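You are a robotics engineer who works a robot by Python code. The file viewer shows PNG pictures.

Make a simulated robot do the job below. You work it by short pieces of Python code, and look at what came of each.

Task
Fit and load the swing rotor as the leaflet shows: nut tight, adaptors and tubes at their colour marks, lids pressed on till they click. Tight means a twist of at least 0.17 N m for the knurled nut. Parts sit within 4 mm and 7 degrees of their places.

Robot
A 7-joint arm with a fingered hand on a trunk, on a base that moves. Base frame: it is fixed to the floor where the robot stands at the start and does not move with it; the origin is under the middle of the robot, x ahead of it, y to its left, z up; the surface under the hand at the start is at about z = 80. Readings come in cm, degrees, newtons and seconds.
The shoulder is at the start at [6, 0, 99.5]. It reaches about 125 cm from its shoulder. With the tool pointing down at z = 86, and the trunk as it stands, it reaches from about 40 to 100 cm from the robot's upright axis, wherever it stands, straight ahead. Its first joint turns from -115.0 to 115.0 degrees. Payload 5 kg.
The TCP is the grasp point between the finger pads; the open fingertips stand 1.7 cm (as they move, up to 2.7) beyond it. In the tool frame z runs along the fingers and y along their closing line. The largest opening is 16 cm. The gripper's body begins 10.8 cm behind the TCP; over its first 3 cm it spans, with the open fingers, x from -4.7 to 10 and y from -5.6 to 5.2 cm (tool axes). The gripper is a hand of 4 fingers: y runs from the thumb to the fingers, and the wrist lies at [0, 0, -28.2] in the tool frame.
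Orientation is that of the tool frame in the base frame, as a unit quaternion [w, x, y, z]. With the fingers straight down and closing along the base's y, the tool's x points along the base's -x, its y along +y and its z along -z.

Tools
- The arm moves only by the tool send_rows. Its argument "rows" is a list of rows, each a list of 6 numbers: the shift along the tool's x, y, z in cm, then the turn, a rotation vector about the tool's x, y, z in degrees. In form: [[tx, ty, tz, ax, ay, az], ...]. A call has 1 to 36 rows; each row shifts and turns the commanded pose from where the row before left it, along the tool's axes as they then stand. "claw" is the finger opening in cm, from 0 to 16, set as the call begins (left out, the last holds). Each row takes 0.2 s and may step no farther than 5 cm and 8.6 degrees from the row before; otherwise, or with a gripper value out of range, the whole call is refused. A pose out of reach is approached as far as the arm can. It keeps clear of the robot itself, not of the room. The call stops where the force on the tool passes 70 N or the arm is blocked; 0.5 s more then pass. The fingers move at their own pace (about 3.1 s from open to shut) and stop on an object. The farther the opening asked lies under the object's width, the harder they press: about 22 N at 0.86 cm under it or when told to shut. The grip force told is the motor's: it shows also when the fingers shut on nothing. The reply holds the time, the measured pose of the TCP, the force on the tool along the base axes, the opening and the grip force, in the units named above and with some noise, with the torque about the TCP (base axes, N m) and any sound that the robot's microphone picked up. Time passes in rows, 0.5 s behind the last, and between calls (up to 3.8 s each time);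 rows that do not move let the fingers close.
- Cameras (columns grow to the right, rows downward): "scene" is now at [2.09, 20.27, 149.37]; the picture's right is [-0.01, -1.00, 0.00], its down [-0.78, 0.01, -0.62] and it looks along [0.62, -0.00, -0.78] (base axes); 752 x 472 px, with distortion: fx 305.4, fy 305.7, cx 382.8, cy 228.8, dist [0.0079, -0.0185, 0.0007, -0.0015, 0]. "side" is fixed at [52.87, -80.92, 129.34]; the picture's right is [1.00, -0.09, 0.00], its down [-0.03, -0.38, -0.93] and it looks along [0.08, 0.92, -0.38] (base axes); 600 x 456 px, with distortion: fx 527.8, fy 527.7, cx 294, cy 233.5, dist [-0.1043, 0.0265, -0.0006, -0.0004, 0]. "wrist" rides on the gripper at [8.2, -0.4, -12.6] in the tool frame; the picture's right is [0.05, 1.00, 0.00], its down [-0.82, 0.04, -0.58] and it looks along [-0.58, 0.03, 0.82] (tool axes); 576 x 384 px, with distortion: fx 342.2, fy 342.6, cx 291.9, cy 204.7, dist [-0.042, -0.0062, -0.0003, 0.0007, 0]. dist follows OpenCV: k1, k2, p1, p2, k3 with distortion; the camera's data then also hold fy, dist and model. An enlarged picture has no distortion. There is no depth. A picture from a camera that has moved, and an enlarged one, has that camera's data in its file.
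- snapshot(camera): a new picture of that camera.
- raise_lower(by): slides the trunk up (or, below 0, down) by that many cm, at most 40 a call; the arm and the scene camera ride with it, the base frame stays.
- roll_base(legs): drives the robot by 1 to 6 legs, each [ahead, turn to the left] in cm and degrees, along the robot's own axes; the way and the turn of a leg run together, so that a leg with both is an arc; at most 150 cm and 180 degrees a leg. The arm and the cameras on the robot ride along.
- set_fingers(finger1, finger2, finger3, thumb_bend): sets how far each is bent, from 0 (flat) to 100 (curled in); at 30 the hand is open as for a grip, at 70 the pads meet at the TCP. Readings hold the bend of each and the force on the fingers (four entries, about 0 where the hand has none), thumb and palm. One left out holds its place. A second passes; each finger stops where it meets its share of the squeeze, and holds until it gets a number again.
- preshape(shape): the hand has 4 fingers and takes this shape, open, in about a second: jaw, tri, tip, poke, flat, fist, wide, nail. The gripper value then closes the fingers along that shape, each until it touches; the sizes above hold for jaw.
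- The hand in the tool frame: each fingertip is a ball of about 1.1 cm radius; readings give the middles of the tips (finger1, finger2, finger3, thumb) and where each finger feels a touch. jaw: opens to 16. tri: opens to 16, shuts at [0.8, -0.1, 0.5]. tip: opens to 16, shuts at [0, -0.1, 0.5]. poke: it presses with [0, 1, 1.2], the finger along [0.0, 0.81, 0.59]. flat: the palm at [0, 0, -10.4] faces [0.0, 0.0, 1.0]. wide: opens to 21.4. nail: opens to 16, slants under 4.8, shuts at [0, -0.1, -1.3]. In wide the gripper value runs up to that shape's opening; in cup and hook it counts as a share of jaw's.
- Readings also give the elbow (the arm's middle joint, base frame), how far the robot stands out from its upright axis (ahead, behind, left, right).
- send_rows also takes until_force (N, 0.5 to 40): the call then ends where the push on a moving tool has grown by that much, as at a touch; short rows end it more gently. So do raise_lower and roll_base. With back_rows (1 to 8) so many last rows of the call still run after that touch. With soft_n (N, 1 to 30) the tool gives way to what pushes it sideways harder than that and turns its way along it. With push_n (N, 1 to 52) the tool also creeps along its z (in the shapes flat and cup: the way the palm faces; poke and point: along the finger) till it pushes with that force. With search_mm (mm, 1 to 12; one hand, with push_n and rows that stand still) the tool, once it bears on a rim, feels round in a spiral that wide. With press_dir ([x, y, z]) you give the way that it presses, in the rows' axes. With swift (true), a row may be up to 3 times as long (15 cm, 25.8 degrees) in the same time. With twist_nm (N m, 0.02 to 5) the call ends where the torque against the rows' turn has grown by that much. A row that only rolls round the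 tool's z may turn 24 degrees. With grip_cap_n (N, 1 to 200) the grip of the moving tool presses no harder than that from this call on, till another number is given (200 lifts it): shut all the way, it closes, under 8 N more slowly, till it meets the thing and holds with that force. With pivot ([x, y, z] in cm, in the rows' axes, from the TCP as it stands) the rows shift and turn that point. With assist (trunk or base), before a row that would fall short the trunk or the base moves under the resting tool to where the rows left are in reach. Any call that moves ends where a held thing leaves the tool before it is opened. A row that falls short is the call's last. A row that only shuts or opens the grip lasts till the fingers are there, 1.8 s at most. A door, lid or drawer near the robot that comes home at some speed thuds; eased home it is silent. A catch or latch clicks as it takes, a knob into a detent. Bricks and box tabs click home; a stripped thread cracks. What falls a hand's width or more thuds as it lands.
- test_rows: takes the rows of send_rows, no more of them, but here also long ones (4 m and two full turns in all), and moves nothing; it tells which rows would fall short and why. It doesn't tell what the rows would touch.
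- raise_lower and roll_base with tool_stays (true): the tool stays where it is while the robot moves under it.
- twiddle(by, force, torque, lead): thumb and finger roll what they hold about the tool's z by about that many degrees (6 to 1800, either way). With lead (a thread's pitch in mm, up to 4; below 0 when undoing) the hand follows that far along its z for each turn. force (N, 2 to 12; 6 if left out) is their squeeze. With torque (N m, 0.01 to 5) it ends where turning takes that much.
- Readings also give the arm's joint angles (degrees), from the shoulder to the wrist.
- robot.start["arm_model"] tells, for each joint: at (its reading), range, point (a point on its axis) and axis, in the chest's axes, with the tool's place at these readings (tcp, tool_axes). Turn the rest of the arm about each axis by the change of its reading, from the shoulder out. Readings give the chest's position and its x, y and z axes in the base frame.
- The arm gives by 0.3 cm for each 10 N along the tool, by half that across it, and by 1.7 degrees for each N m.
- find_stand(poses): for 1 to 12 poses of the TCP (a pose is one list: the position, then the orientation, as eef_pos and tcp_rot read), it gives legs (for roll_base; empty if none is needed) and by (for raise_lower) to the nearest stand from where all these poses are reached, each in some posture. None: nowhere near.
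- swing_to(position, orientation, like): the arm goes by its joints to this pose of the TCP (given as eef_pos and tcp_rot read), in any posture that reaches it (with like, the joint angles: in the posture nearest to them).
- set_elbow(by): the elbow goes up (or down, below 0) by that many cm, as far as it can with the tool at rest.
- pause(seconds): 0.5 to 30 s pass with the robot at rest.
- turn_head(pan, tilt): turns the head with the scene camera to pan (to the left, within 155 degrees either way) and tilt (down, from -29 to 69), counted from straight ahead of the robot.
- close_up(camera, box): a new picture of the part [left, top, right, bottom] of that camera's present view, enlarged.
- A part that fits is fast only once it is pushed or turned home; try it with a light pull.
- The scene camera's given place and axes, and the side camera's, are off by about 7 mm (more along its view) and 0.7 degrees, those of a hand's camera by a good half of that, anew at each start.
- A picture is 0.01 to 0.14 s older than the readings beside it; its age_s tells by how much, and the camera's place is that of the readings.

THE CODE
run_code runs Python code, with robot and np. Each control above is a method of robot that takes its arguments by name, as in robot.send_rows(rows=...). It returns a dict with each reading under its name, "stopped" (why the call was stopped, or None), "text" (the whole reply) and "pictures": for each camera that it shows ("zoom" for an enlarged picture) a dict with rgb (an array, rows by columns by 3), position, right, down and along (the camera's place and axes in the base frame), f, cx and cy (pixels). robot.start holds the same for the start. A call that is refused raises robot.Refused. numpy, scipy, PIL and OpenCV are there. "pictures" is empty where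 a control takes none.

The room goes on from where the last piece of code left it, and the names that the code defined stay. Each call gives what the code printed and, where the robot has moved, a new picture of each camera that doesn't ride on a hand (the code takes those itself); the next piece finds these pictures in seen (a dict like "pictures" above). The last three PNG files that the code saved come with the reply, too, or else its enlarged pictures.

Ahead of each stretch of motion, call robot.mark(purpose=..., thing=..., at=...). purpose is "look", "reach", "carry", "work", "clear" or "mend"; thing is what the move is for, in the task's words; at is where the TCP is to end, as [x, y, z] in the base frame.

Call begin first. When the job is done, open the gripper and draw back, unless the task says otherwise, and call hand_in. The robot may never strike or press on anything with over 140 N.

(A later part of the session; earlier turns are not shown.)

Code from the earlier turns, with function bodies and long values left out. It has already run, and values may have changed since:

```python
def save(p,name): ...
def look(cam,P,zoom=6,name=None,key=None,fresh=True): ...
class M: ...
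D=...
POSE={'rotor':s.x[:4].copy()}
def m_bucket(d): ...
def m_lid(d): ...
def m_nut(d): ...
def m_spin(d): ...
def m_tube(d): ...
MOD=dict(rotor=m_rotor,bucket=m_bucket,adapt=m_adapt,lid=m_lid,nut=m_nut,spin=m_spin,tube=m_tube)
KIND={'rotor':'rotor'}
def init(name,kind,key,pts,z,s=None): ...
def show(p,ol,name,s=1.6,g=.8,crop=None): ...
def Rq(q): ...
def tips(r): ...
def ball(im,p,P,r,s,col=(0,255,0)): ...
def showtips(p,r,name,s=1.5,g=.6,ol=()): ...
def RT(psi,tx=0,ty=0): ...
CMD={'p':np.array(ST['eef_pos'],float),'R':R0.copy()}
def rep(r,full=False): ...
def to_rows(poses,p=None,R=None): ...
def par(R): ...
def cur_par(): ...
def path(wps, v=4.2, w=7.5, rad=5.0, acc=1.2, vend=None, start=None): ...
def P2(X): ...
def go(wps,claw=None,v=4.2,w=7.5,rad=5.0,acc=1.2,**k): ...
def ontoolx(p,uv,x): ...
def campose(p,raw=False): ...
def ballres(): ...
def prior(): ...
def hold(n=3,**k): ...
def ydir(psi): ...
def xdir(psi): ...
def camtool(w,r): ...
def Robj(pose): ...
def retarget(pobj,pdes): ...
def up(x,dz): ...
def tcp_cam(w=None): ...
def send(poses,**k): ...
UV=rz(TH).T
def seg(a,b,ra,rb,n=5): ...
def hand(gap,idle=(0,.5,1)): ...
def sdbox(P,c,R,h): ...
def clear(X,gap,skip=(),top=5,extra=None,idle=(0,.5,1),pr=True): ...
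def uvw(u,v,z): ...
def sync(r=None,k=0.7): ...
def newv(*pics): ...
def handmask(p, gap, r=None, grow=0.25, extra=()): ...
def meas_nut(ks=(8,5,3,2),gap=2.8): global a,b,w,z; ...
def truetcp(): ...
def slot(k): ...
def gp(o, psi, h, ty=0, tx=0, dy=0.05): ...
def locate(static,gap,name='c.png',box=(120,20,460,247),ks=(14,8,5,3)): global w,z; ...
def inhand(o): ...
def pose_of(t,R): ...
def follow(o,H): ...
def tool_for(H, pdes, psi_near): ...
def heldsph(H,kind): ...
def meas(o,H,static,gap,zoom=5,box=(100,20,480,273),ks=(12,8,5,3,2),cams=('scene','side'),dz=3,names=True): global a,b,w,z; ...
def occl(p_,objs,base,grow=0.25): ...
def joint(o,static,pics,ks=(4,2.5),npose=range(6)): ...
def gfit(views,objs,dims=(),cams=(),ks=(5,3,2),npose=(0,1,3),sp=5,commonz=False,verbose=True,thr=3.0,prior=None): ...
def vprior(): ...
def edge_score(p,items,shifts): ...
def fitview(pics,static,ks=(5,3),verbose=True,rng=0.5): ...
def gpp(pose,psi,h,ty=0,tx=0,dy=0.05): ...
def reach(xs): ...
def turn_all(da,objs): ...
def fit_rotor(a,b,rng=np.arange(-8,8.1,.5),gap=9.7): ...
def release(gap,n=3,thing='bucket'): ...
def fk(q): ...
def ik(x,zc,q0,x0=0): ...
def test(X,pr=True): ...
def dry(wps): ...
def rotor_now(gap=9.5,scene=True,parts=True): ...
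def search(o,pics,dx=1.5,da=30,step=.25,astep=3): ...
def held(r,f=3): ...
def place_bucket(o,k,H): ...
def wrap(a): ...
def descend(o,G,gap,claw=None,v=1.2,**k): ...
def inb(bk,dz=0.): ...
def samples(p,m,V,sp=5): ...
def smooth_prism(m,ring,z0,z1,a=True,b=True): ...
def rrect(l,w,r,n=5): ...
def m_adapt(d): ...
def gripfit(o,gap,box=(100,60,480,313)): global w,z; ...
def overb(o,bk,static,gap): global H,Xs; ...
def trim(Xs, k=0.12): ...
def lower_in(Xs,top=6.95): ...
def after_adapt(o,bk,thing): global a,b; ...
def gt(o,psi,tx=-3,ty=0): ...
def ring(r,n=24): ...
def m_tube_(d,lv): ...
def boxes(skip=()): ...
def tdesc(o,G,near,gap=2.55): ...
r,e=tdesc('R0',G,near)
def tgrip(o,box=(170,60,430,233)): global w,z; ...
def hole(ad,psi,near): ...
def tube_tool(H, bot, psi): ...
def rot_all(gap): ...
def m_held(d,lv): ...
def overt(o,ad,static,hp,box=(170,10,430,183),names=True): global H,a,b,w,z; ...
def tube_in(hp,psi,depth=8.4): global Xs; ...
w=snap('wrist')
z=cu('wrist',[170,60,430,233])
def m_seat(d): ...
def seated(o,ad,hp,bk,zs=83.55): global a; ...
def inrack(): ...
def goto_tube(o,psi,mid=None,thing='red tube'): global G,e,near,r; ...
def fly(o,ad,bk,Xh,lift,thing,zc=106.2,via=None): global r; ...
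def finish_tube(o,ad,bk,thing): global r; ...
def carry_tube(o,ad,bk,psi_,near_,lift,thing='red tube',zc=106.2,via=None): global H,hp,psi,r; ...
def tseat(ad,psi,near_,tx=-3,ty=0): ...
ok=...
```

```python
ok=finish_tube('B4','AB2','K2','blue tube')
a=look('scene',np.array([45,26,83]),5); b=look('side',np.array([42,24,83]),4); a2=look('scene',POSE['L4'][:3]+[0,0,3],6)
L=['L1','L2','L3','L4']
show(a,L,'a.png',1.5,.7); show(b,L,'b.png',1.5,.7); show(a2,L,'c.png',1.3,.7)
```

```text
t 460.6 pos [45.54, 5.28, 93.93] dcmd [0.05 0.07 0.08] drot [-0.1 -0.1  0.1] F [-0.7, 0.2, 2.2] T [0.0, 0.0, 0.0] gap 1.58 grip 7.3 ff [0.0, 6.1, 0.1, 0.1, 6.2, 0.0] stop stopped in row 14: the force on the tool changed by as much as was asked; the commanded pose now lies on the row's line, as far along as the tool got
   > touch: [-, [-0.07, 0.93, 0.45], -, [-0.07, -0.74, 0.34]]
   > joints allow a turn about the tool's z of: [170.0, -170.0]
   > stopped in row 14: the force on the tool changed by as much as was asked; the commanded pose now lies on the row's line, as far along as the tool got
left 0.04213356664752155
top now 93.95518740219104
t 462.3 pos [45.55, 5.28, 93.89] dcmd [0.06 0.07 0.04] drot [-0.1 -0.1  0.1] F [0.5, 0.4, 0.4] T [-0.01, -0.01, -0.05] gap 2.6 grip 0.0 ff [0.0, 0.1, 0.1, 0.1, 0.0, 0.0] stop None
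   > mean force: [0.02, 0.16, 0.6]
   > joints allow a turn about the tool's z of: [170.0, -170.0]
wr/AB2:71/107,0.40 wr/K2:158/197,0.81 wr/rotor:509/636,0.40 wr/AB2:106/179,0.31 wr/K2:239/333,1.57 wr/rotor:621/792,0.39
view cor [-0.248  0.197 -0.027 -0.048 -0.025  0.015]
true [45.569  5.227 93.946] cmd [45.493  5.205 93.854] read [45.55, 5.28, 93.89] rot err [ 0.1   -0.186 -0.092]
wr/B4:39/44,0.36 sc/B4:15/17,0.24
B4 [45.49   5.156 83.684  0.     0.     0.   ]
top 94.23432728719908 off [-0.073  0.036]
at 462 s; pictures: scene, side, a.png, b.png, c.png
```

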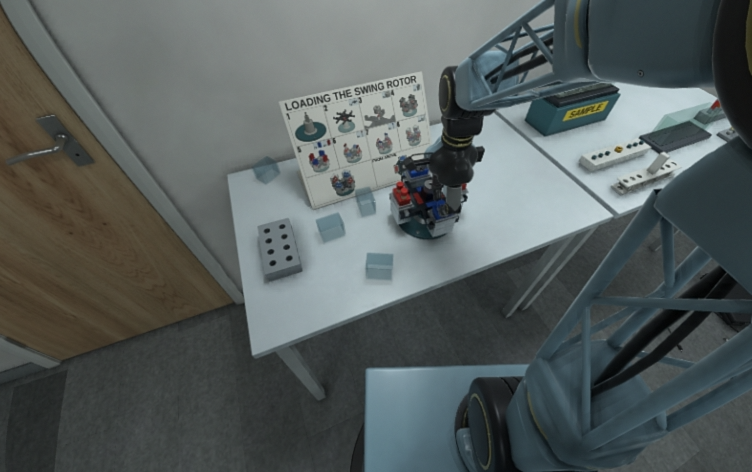

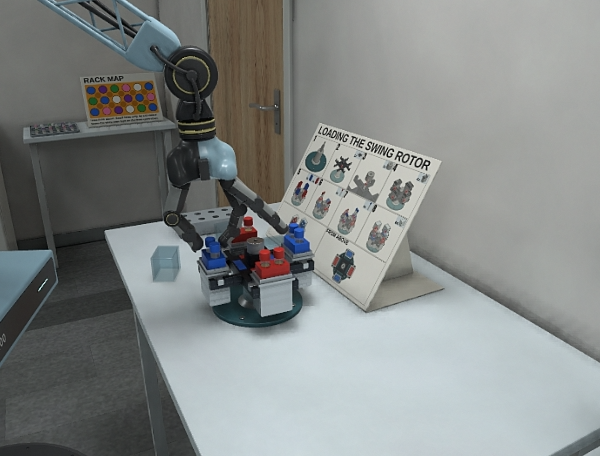

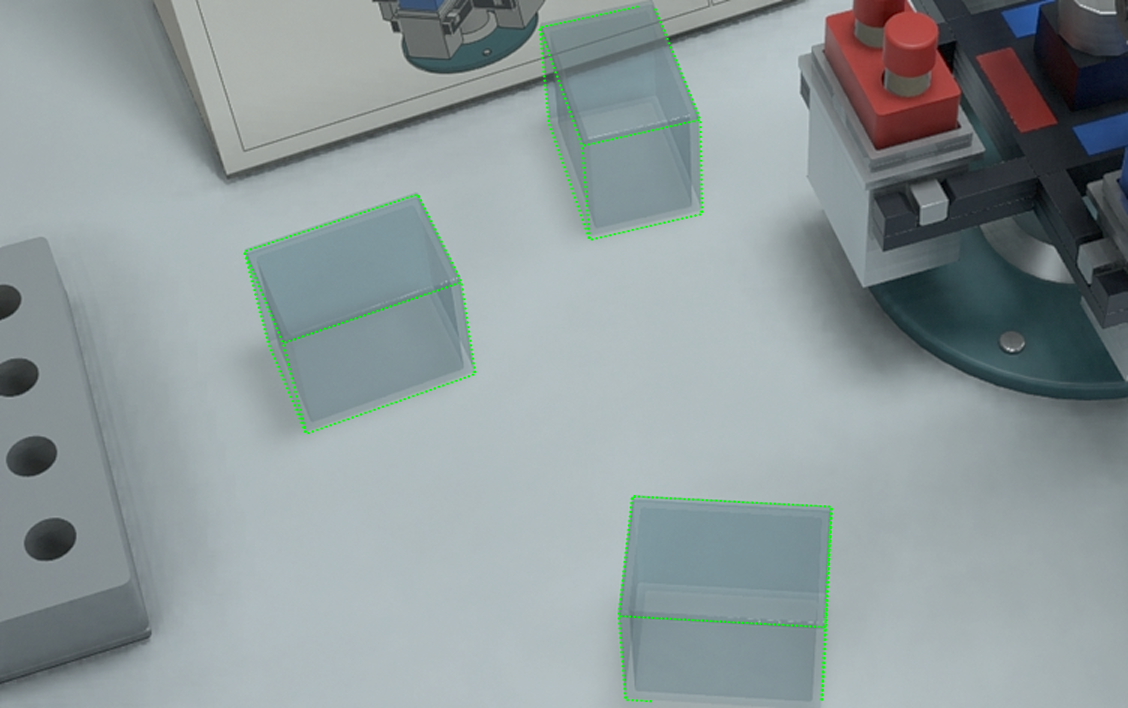

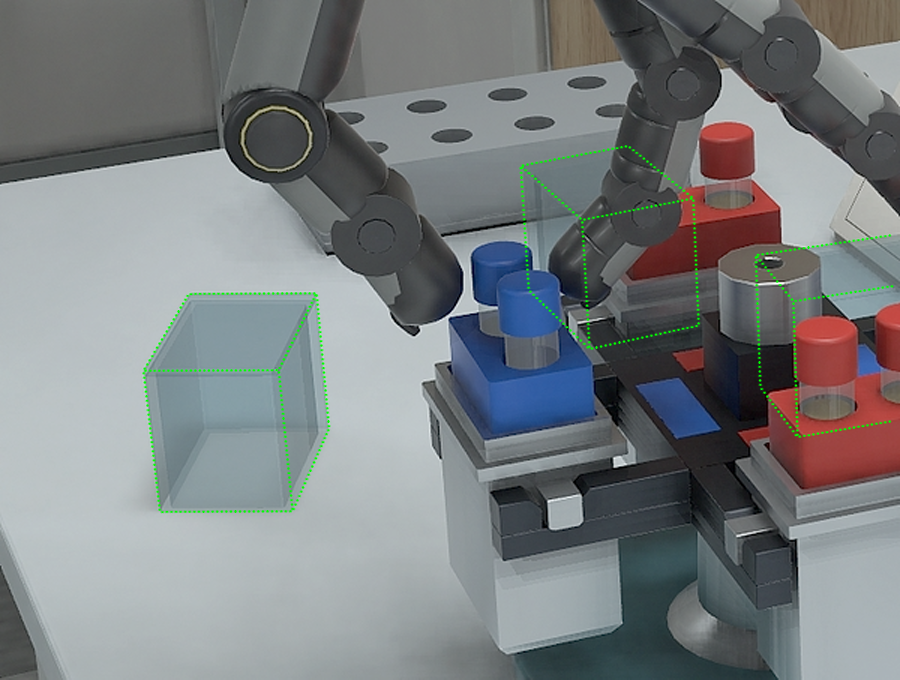

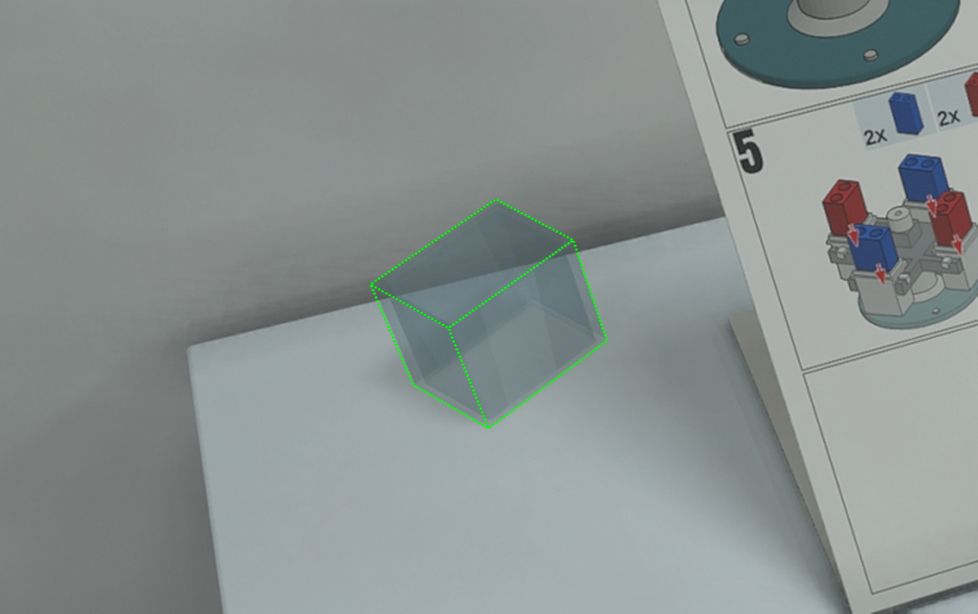

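```python
for p_ in (a,b): handmask(p_,2.55)
gfit([(a,['L1','L2','L3']),(b,['L1'])],['L1','L2','L3'],ks=(3,2),npose=(0,1,3))
def onb(bk,dz=0.): p=np.r_[POSE[bk][:4],0,0].astype(float); p[2]+=D['b_f1']+dz; return p
HL=4.85
def reach(X):
    c=np.r_[CMD['p'],cur_par()]; return dry([up(c,6),up(X,6),X])
for o,psi_,gap,ty in [('L1',-94.7,6.0,0),('L1',-184.7,8,0),('L3',-66.4,6,0),('L3',23.6,8,0),('L3',-156.4,8,0),('L2',16,6,0),('L4',54.1,8,-20),('L4',54.1,8,-10),('L4',54.1,8,0),('L4',54.1,8,-28)]:
    X=gp(o,psi_,HL,ty,-1.5,dy=.12); print(o,psi_,ty,end=' '); clear(X,gap,skip=[o],top=3); reach(X)
for bk,psi_,gap,ty in [('K2',-71.4,6,0),('K1',18.6,6,0),('K1',-71.4,8,0),('K1',-161.4,6,0),('K3',18.6,6,0),('K4',18.6,8,-20)]:
    X=gpp(onb(bk),psi_,HL,ty,-1.5,dy=.12); print(bk,psi_,ty,end=' '); clear(X,gap,top=4); reach(X)
```

```text
sc/L1:136/136,0.30 sc/L2:117/126,0.49 sc/L3:143/146,0.18 si/L1:125/140,0.40
L1 [34.759 20.301 79.906 85.304  0.     0.   ]
L2 [56.879 24.104 79.906 15.754  0.     0.   ]
L3 [ 47.451  33.472  79.906 -66.443   0.      0.   ]
L1 -94.7 0 [(0.13, 'K3', 'idle', 0), (0.26, 'rotor', 'idle', 0), (0.63, 'AR1', 'idle', 0)]
every row is in reach
L1 -184.7 0 [(2.76, 'table', 'tnail', 0), (4.87, 'rotor', 'idle', 0), (5.2, 'K2', 'idle', 0)]
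every row is in reach
L3 -66.4 0 [(-0.01, 'leaflet', 'idle', 0), (2.78, 'table', 'tnail', 0), (3.41, 'foot', 'idle', 0)]
every row is in reach
L3 23.6 0 [(-0.24, 'rack', 'idle', 0), (2.76, 'table', 'tnail', 0), (2.78, 'L2', 'th', 0)]
every row is in reach
L3 -156.4 0 [(-1.16, 'L2', 'idle', 0), (2.76, 'table', 'tnail', 0), (3.18, 'rack', 'ttip', 0)]
every row is in reach
L2 16 0 [(-0.26, 'L3', 'idle', 0), (1.96, 'leaflet', 'idle', 0), (2.6, 'K3', 'th', 0)]
every row is in reach
L4 54.1 -20 [(-0.34, 'leaflet', 'wrist', 0), (2.42, 'table', 'idle', 0), (3.83, 'wall', 'ttip', 0)]
every row is in reach
L4 54.1 -10 [(1.05, 'leaflet', 'cam', 0), (2.77, 'table', 'tnail', 0), (2.92, 'wall', 'th', 0)]
every row is in reach
L4 54.1 0 [(1.2, 'wall', 'palm', 0), (2.47, 'leaflet', 'cam', 0), (2.76, 'table', 'tnail', 0)]
every row is in reach
L4 54.1 -28 [(-0.74, 'leaflet', 'wrist', 0), (2.04, 'table', 'idle', 0), (3.83, 'wall', 'ttip', 0)]
every row is in reach
K2 -71.4 0 [(0.83, 'nut', 'idle', 0), (2.07, 'AB2', 'ttip', 0), (2.1, 'spin', 'idle', 0), (2.17, 'B4', 'ttip', 0)]
every row is in reach
K1 18.6 0 [(0.7, 'nut', 'idle', 0), (2.0, 'AR2', 'ttip', 0), (2.06, 'R0', 'ttip', 0), (2.16, 'R7', 'ttip', 0)]
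every row is in reach
K1 -71.4 0 [(1.87, 'R0', 'ttip', 0), (1.88, 'R7', 'ftip', 0), (1.94, 'B3', 'idle', 0), (2.05, 'AR2', 'ttip', 0)]
every row is in reach
K1 -161.4 0 [(0.84, 'nut', 'ttip', 0), (2.06, 'AR2', 'ttip', 0), (2.1, 'rotor', 'tnail', 0), (2.19, 'R7', 'ttip', 0)]
every row is in reach
K3 18.6 0 [(0.81, 'nut', 'ttip', 0), (2.02, 'AR1', 'ttip', 0), (2.05, 'rotor', 'tnail', 0), (2.21, 'R2', 'ttip', 0)]
every row is in reach
K4 18.6 -20 [(0.98, 'R5', 'idle', 0), (1.5, 'AR1', 'idle', 0), (1.75, 'B3', 'ttip', 0), (1.96, 'B6', 'ftip', 0)]
every row is in reach
at 462 s; pictures: scene, side
```

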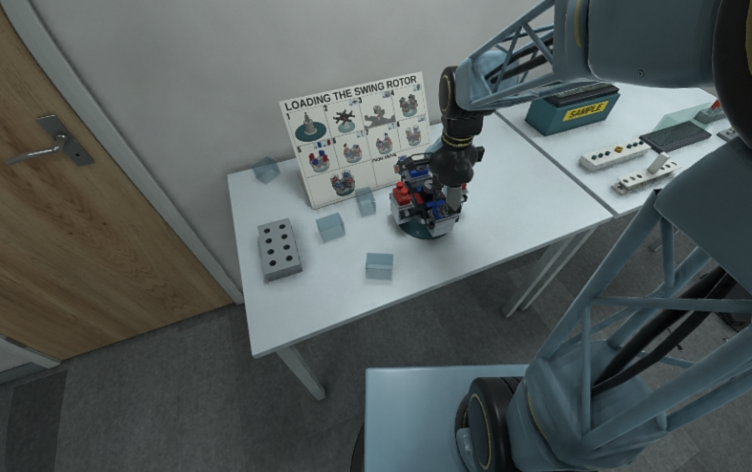

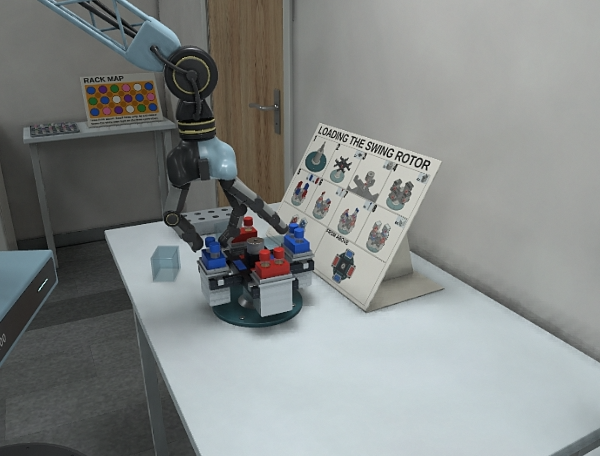

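```python
a2=look('scene',POSE['L4'][:3]+[0,0,3],6); gfit([(a2,['L4'])],['L4'],ks=(3,2),npose=(0,1,3))
psi=POSE['L4'][3]+90
for ty in(-3,-5,-7):
    print(ty,end=' '); clear(gp('L4',psi,HL,ty,-1.5,dy=.12),7.8,skip=['L4'],top=4)
G=gp('L4',psi,HL,-5,-1.5,dy=.12); print(G, UV@G[:3])
c=np.r_[CMD['p'],cur_par()]
w1=up(c,4)
wps=[np.r_[c[:2]+[-1,5],101,c[3]+5,c[4:]],np.r_[uvw(54,28,99),15,-1.5,-5],np.r_[uvw(80,30,94),G[3]-3,G[4:]],np.r_[uvw(86.5,27,91.5),G[3:]],up(G,3.6)]
X=path(wps,start=w1,rad=[5,12,5,2]); print(len(X)); ok=test(np.r_[path([w1]),X,[G]]); c1=clear(X,7.8,top=8,idle=(0,))
print(np.round([UV@x[:3] for x in X],1))
```

```text
sc/L4:115/155,0.18
L4 [ 71.621  56.161  79.906 -35.828   0.      0.   ]
-3 [(1.76, 'wall', 'palm', 0), (2.02, 'leaflet', 'cam', 0), (2.76, 'table', 'tnail', 0), (5.4, 'foot', 'ttip', 0)]
-5 [(1.72, 'leaflet', 'cam', 0), (2.15, 'wall', 'palm', 0), (2.76, 'table', 'tnail', 0), (5.39, 'foot', 'ttip', 0)]
-7 [(1.45, 'leaflet', 'cam', 0), (2.54, 'wall', 'palm', 0), (2.77, 'table', 'tnail', 0), (5.39, 'foot', 'ttip', 0)]
[71.508 56.187 84.757 54.172 -1.5   -5.   ] [87.034 26.374 84.757]
26
every row is in reach
[(1.16, 'leaflet', 'cam', 25), (1.82, 'L4', 'ttip', 25), (2.15, 'wall', 'palm', 25), (3.97, 'nut', 'fnail', 0), (4.2, 'B4', 'ttip', 0), (4.75, 'R2', 'fnail', 2), (4.85, 'spin', 'fnail', 0), (4.88, 'B1', 'ftip', 0)]
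[[ 44.5 -11.   98.4]
 [ 44.8  -9.4  99.4]
 [ 45.3  -6.6 100.5]
 [ 46.1  -3.4 100.8]
 [ 46.8  -0.6 100.7]
 [ 47.5   2.2 100.5]
 [ 48.2   5.  100.3]
 [ 48.9   7.8 100.2]
 [ 49.6  10.6 100. ]
 [ 50.3  13.4  99.8]
 [ 51.   16.2  99.7]
 [ 51.7  18.9  99.5]
 [ 52.6  21.7  99.3]
 [ 54.   24.1  99. ]
 [ 56.3  26.1  98.6]
 [ 59.3  27.6  98. ]
 [ 63.2  28.6  97.2]
 [ 67.2  29.   96.5]
 [ 71.3  29.3  95.7]
 [ 75.3  29.6  94.9]
 [ 79.3  29.6  94. ]
 [ 82.8  28.7  92.9]
 [ 85.4  27.5  91.9]
 [ 86.7  26.8  90.3]
 [ 86.9  26.5  88.9]
 [ 87.   26.4  88.4]]
at 462 s; pictures: scene, side, 944_zoom.png
```

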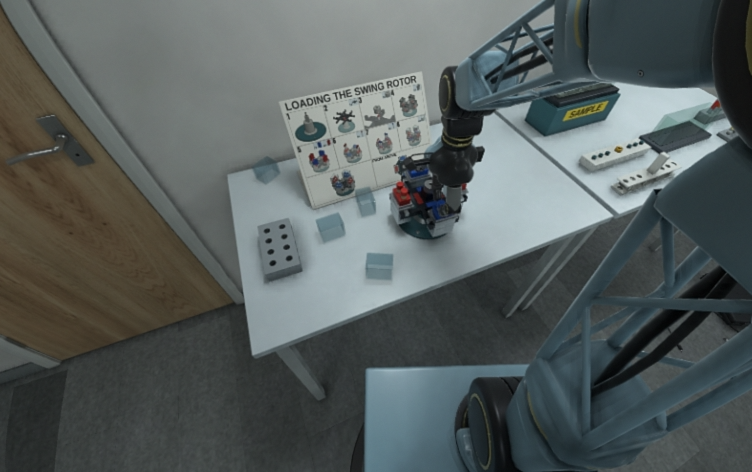

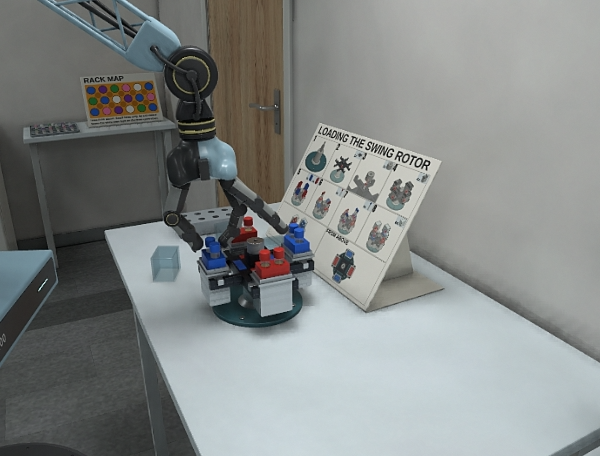

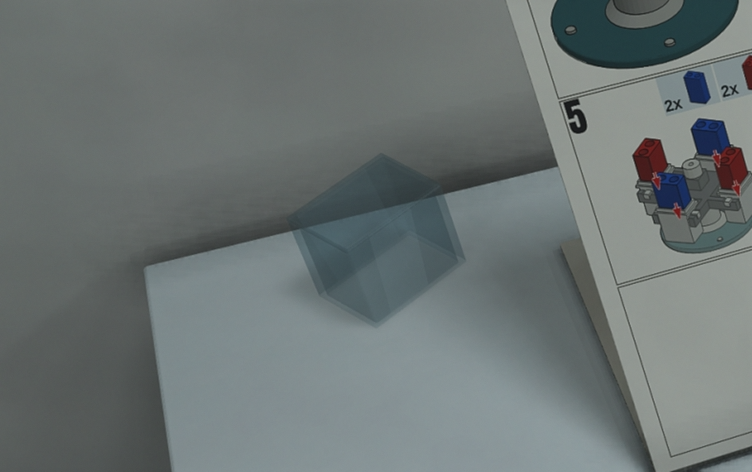

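```python
G=gp('L4',psi,HL,-5,1.5,dy=.12); print(G)
wps=[np.r_[c[:2]+[-1,5],101,c[3]+5,c[4:]],np.r_[uvw(54,28,99),15,0,-5],np.r_[uvw(80,30,94),G[3]-3,G[4:]],np.r_[uvw(86.5,27,91.5),G[3:]],up(G,3.6)]
X=path(wps,start=w1,rad=[5,12,5,2],acc=.9); ok=test(np.r_[path([w1]),X,[G]]); c1=clear(X,7.8,top=4,idle=(0,)); c2=clear(G,7.8,skip=['L4'])
if ok and c1[0][0]>1.5:
    r=go([w1],v=2.5,acc=1.0)
    if r['stopped'] is None:
        robot.mark(purpose='reach',thing='lid',at=[float(v) for v in G[:3]])
        r=go(wps,claw=7.9,rad=[5,12,5,2],acc=.9)
        locate(['L4'],7.9,box=(100,20,480,273))
        save(w,'a.png'); b=look('scene',POSE['L4'][:3]+[0,0,12],3); save(b,'b.png')
```

```text
[71.487 56.203 84.751 54.172  1.5   -5.   ]
every row is in reach
[(1.75, 'leaflet', 'cam', 26), (1.83, 'L4', 'ftip', 26), (2.53, 'wall', 'palm', 26), (3.88, 'nut', 'fnail', 0)]
[(2.1, 'leaflet', 'cam', 0), (2.53, 'wall', 'palm', 0), (2.7, 'table', 'idle', 0), (5.55, 'foot', 'ttip', 0), (9.83, 'prop', 'th', 0)]
t 463.8 pos [45.5, 5.21, 97.93] dcmd [-0.07 -0.02 -0.02] drot [-0.1 -0.1  0.1] F [0.0, 0.2, 0.8] T [-0.01, 0.02, 0.0] gap 2.6 grip 0.1 ff [0.0, 0.0, 0.1, 0.1, 0.1, 0.0] stop None
   > joints allow a turn about the tool's z of: [170.0, -170.0]
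t 469.6 pos [71.58, 56.39, 88.58] dcmd [0.09 0.19 0.23] drot [ 0.2 -0.   0.1] F [0.3, -0.2, 0.5] T [0.0, -0.06, -0.02] gap 7.73 grip 0.1 ff [0.1, 0.1, 0.0, 0.0, 0.0, 0.0] stop None
   > joints allow a turn about the tool's z of: [20.0, -80.0]
wr/L4:116/119,0.24 wr/L4:180/180,0.28
view cor [ 0.217  0.133 -0.074 -0.024  0.011  0.016]
true [71.368 56.52  88.535] cmd [71.487 56.203 88.351] read [71.58, 56.39, 88.58] rot err [ 0.001 -0.235 -0.221]
at 470 s; pictures: scene, side, c.png, a.png, b.png
```

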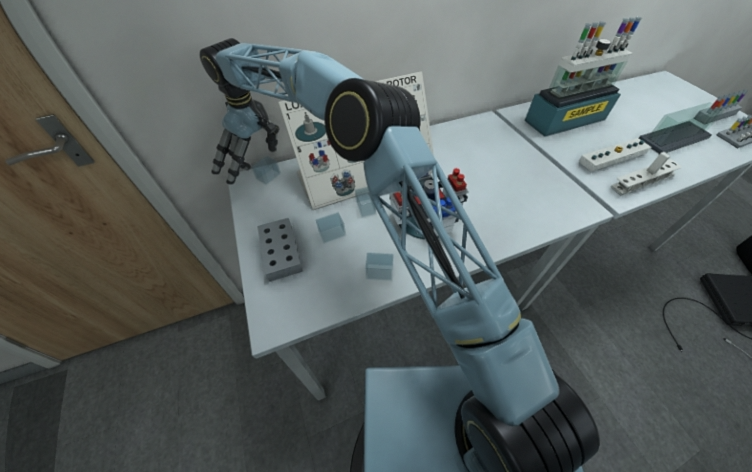

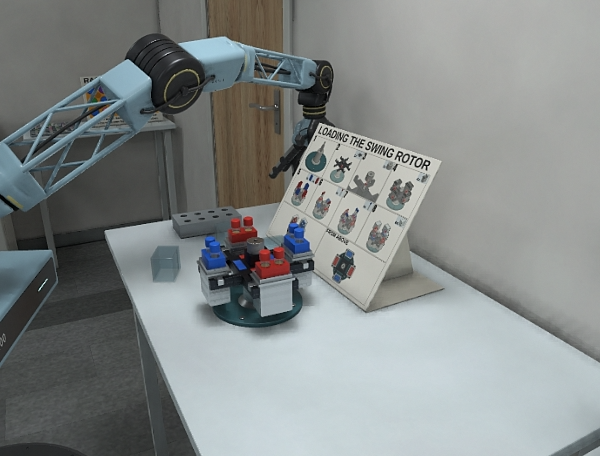

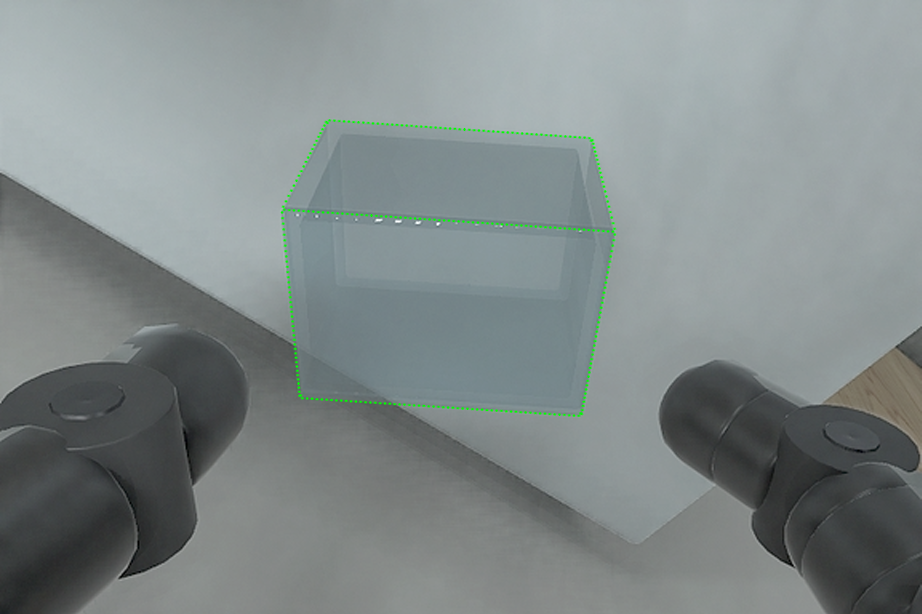

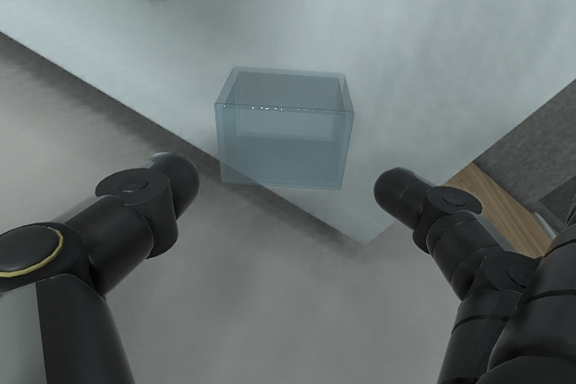

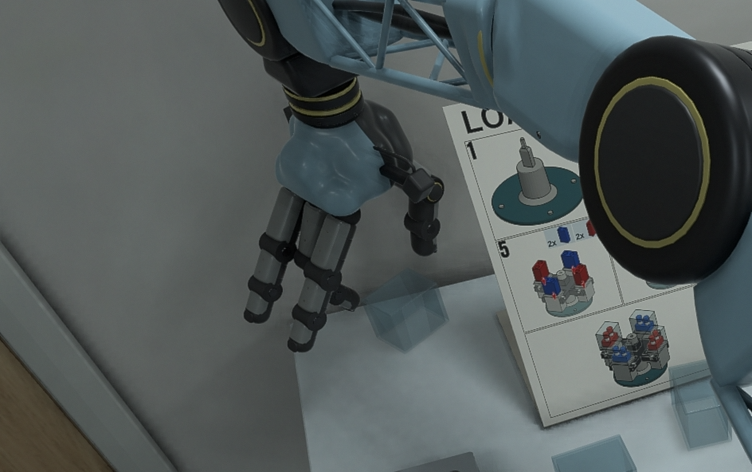

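```python
r,e=descend('L4',trim(G),7.9,v=1.0)
```

```text
t 471.7 pos [71.41, 56.15, 84.72] dcmd [-0.03 -0.17 -0.03] drot [ 0.2 -0.   0.1] F [-0.3, 0.7, -0.4] T [-0.04, 0.01, 0.01] gap 7.73 grip 0.1 ff [0.1, 0.0, 0.0, 0.0, 0.1, 0.0] stop None
   > joints allow a turn about the tool's z of: [30.0, -80.0]
wr/L4:128/140,0.33 wr/L4:184/208,0.36
view cor [ 0.221  0.019  0.097 -0.016  0.011  0.018]
true [71.411 56.376 84.749] cmd [71.445 56.315 84.751] read [71.41, 56.15, 84.72] rot err [ 0.079 -0.175 -0.207]
err lateral/along/up [-0.029  0.063 -0.002]
at 472 s; pictures: scene, side, c.png
```

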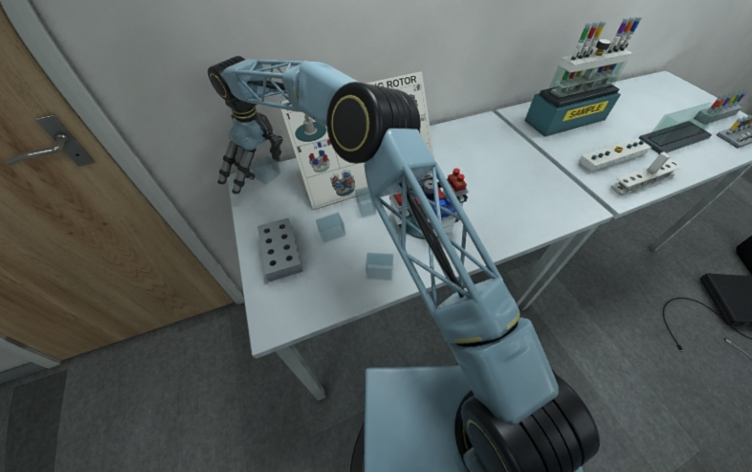

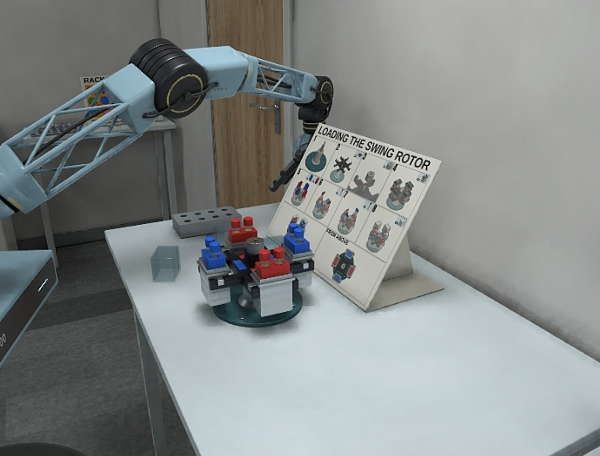

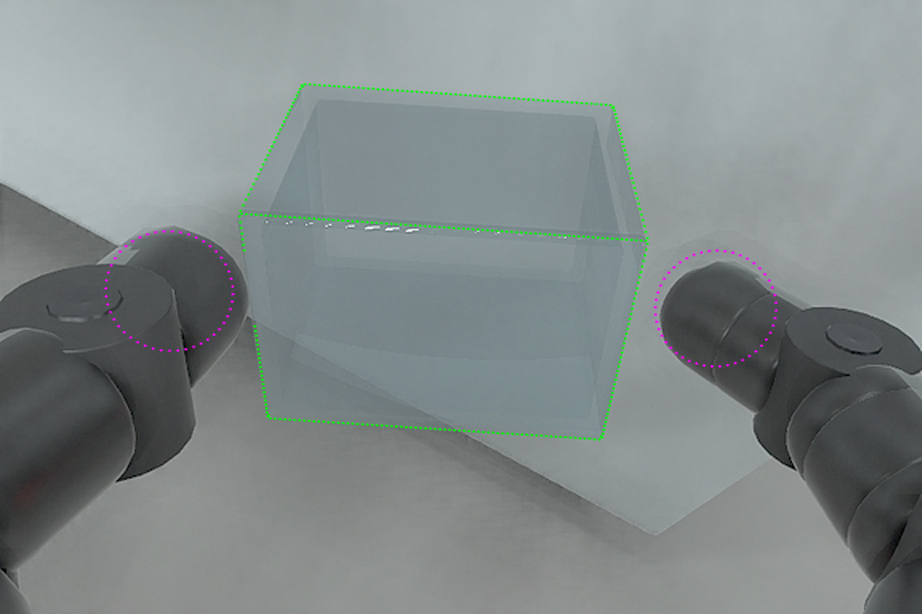

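```python
r=hold(2,claw=5.65,grip_cap_n=9); print(held(r))
H=gripfit('L4',6.56)
def m_lidin(d):
    m=M(); l,w_,t=d['l_l']-d['l_t'],d['l_w']-d['l_t2'],d['l_t']; m.rect(-l,l,-w_,w_,0); 
    for sx in(1,-1):
        for sy in(1,-1):
            n=len(m.V); m.V+=[[sx*l,sy*w_,0],[sx*l,sy*w_,4]]; m.E.append((n,n+1))
    return m.done()
D['l_t2']=0.28; MOD['lidin']=m_lidin; KIND['Li']='lidin'; POSE['Li']=POSE['L4'].copy()
gfit([(z,['L4','Li'])],[],dims=['l_t','l_t2'],ks=(5,3,2),thr=1.0); print(D['l_t'],D['l_t2'])
zz=dict(z); zz['rgb']=np.clip((z['rgb'].astype(float)-100)*3+60,0,255).astype(np.uint8); save(zz,'a.png')
show(z,['L4','Li'],'c.png',1.6,.65); POSE.pop('Li')
pics=rotor_now(6.56); gfit([(p_,['K4']) for p_ in pics],['K4'],ks=(3,2.5),npose=(0,1,3))
Xs=tool_for(H,onb('K4'),18.6); print(Xs)
c=np.r_[CMD['p'],cur_par()]
wps=[np.r_[uvw(86.5,27.2,90),c[3:]],np.r_[uvw(80,30,94),c[3]-3,c[4:]],np.r_[uvw(60,26,102),30,c[4:]],np.r_[Xs[:2]+[-1,2.5],103,Xs[3:]],up(Xs,5.4)]
RAD=[2,5,12,3]
X=path(wps,rad=RAD,acc=.9); print(len(X)); ok=test(np.r_[X,[Xs]]); c1=clear(X[2:],6.56,skip=['L4'],extra=heldsph(H,'lid')); c2=clear(Xs,7.8,skip=['L4'])
```

```text
t 473.4 pos [71.44, 56.15, 84.73] dcmd [ 0.03 -0.23 -0.02] drot [ 0.2 -0.   0.1] F [0.7, 0.6, -0.4] T [0.02, 0.01, 0.03] gap 6.0 grip 9.4 ff [0.0, 8.2, 0.0, 0.0, 8.4, 0.0] stop None
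   > mean force: [-0.11, 0.08, 0.08]
   > touch: [-, [0.07, 3.19, 0.7], -, [0.01, -3.42, 0.39]]
   > joints allow a turn about the tool's z of: [30.0, -80.0]
True
wr/L4:156/190,0.46
L4 [ 71.454  56.263  79.901 -35.133  -0.244   0.448]
in hand [0.503 0.044 4.825]
wr/L4:188/190,0.52 wr/Li:133/152,0.24
0.3106532564619023 0.292893884582539
si/rotor:652/982,0.42 sc/rotor:569/1287,0.67
rotor [53.396  6.656 86.746 18.607 -0.028  0.032]
si/K4:215/309,0.22 sc/K4:145/369,0.82
K4 [ 60.955   9.081  82.932 -70.938  -0.005   0.21 ]
[60.962  9.19  94.279 18.37   1.721 -5.46 ]
23
every row is in reach
[(0.73, 'B6', 'held', 20), (0.76, 'B3', 'held', 20), (2.51, 'leaflet', 'cam', 0), (3.08, 'wall', 'palm', 0), (3.09, 'AB1', 'held', 20)]
[(1.51, 'R5', 'idle', 0), (1.62, 'AR1', 'idle', 0), (1.67, 'B3', 'ttip', 0), (1.83, 'B6', 'ftip', 0), (2.0, 'AB1', 'ftip', 0)]
at 473 s; pictures: scene, side, a.png, c.png
```

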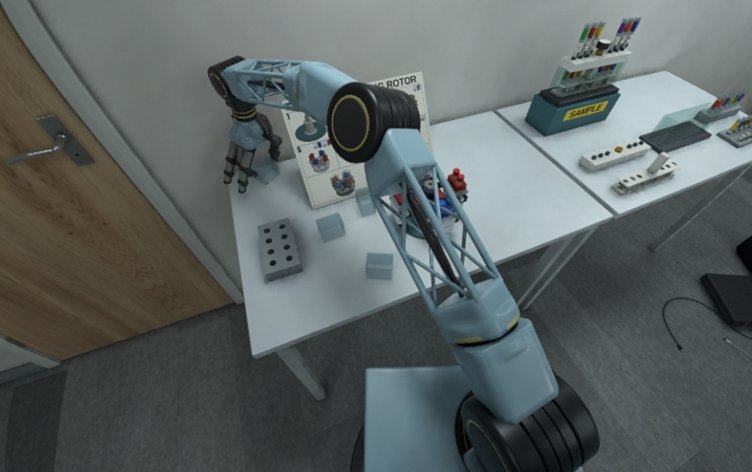

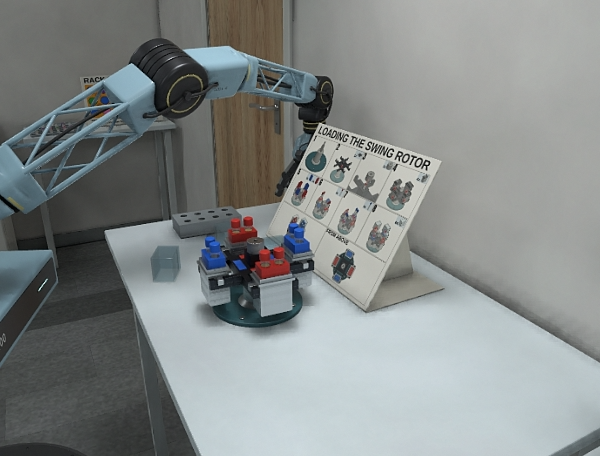

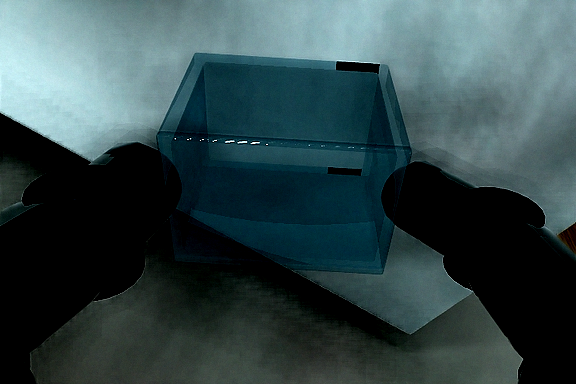

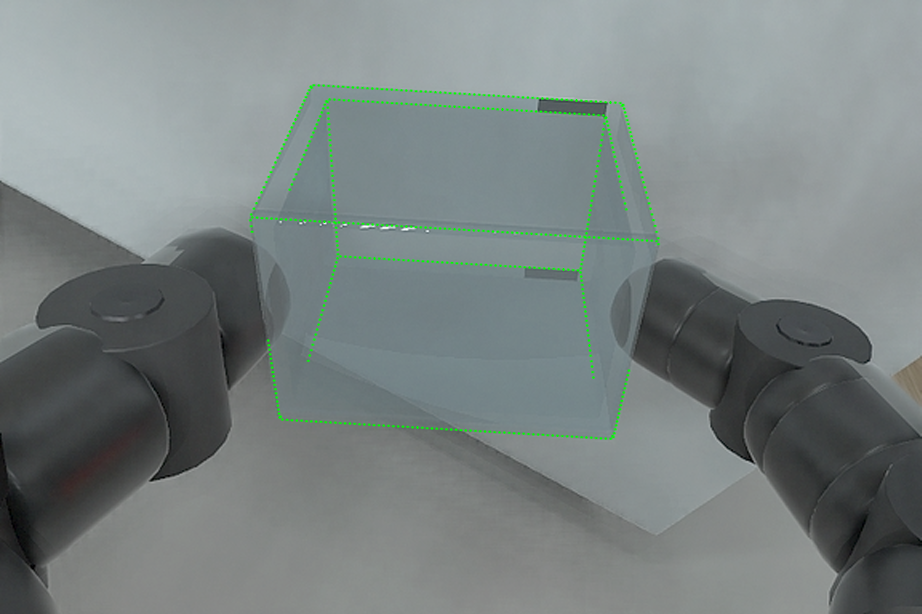

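```python
D['l_t']=0.3
POSE['K4']=np.r_[POSE['AB1'][:2]*.5+.5*np.array([60.98,9.04]),82.935,-71.6,0,0]
Xs=tool_for(H,onb('K4'),18.6)
CMD['p']=np.array(r['eef_pos'],float); c=np.r_[CMD['p'],cur_par()]
wps=[np.r_[uvw(86.5,27.2,90),c[3:]],np.r_[uvw(80,30,94),c[3]-3,c[4:]],np.r_[uvw(60,26,102),30,c[4:]],up(Xs,10),up(Xs,3.1)]
RAD=[2,5,12,3]
X=path(wps,rad=RAD,acc=.8); print(np.round(X[-8:,:3]-Xs[:3],2)); ok=test(np.r_[X,[Xs]]); c1=clear(X[2:-4],6.56,skip=['L4'],extra=heldsph(H,'lid'))
def overl(o,bk,static,gap,box=(110,10,490,263),names=True):
    global H,Xs,w,z,a,b
    meas(o,H,static,gap,zoom=6,box=box,names=False,dz=1,ks=(8,5,3,2))
    joint(o,static,[w,z,b,a])
    CMD['p']=truetcp()[0]; H=inhand(o)
    Xs=tool_for(H,onb(bk),CMD['psi']); print('now',CMD['p'],cur_par(),'Xs',Xs,'bucket',POSE[bk])
    if names: show(b,[o,bk],'b.png',1.6,.65); show(z,[o,bk],'c.png',1.7,.65); show(a,[o,bk],'a.png',1.4,.65)
if ok and c1[0][0]>1.5 and held(r):
    robot.mark(purpose='carry',thing='lid',at=[float(v) for v in Xs[:3]])
    r=go(wps,rad=RAD,acc=.8)
    if held(r): overl('L4','K4',['rotor','AR2','AR1','nut','K4'],6.56)
```

```text
[[-3.04  7.69  9.52]
 [-1.73  4.38  9.73]
 [-0.62  1.57  9.71]
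 [-0.03  0.09  7.94]
 [ 0.    0.    5.96]
 [ 0.    0.    4.48]
 [ 0.    0.    3.54]
 [ 0.    0.    3.1 ]]
every row is in reach
[(2.35, 'leaflet', 'cam', 0), (2.96, 'wall', 'palm', 0), (3.21, 'B6', 'held', 18), (3.23, 'B3', 'held', 18), (3.8, 'table', 'held', 0)]
t 478.9 pos [61.31, 9.12, 97.12] dcmd [ 0.29 -0.04 -0.26] drot [ 0.1 -0.1  0. ] F [-0.1, 0.7, -0.3] T [-0.02, 0.0, -0.02] gap 6.0 grip 9.3 ff [0.1, 8.4, 0.1, 0.0, 8.5, 0.1] stop None
   > touch: [-, [-0.04, 3.21, 0.62], -, [0.01, -3.41, 0.38]]
   > joints allow a turn about the tool's z of: [270.0, -80.0]
wr/rotor:264/347,0.44 wr/AR2:17/18,0.18 wr/AR1:28/42,0.21 wr/nut:0/0,0.00 wr/K4:111/115,0.49 wr/rotor:360/462,0.37 wr/AR2:17/17,0.07 wr/AR1:39/40,0.17 wr/nut:0/0,0.00 wr/K4:140/178,0.42
view cor [ 0.012 -0.075 -0.192  0.015 -0.006  0.007]
true [61.224  9.053 97.168] cmd [61.025  9.157 97.381]
wr/L4:182/185,0.34 sc/L4:121/133,0.76 si/L4:115/152,0.33
L4 [ 61.237   8.937  92.382 -72.145   0.094  -0.523]
pred [ 61.216   8.943  92.318 -71.6     0.      0.   ]
wr/L4:124/126,0.33 wr/rotor:277/360,0.43 wr/AR2:17/18,0.15 wr/AR1:28/42,0.20 wr/nut:0/0,0.00 wr/K4:140/145,0.39 wr/L4:182/185,0.30 wr/rotor:373/482,0.37 wr/AR2:17/17,0.11 wr/AR1:39/40,0.21 wr/nut:0/0,0.00 wr/K4:180/219,0.36 si/L4:121/152,0.39 si/rotor:226/541,0.49 si/AR2:113/137,0.18 si/AR1:49/84,0.44 si/nut:61/67,0.29 si/K4:286/367,0.54 sc/L4:123/133,0.30 sc/rotor:482/753,0.41 sc/AR2:96/149,0.19 sc/AR1:80/106,0.16 sc/nut:58/58,0.42 sc/K4:240/316,0.37
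L4 [ 61.237   8.931  92.374 -72.083  -0.038  -0.536]
{'v92': array([ 0.016, -0.072, -0.191,  0.022, -0.015,  0.004]), 'v92s': array([ 0.007,  0.017,  0.001, -0.011,  0.005,  0.014])}
now [61.225  9.055 97.167] [17.708  1.721 -5.46 ] Xs [61.048  9.169 94.225 18.189  1.521 -4.961] bucket [ 61.017   9.048  82.935 -71.6     0.      0.   ]
at 479 s; pictures: scene, side, b.png, c.png, a.png
```

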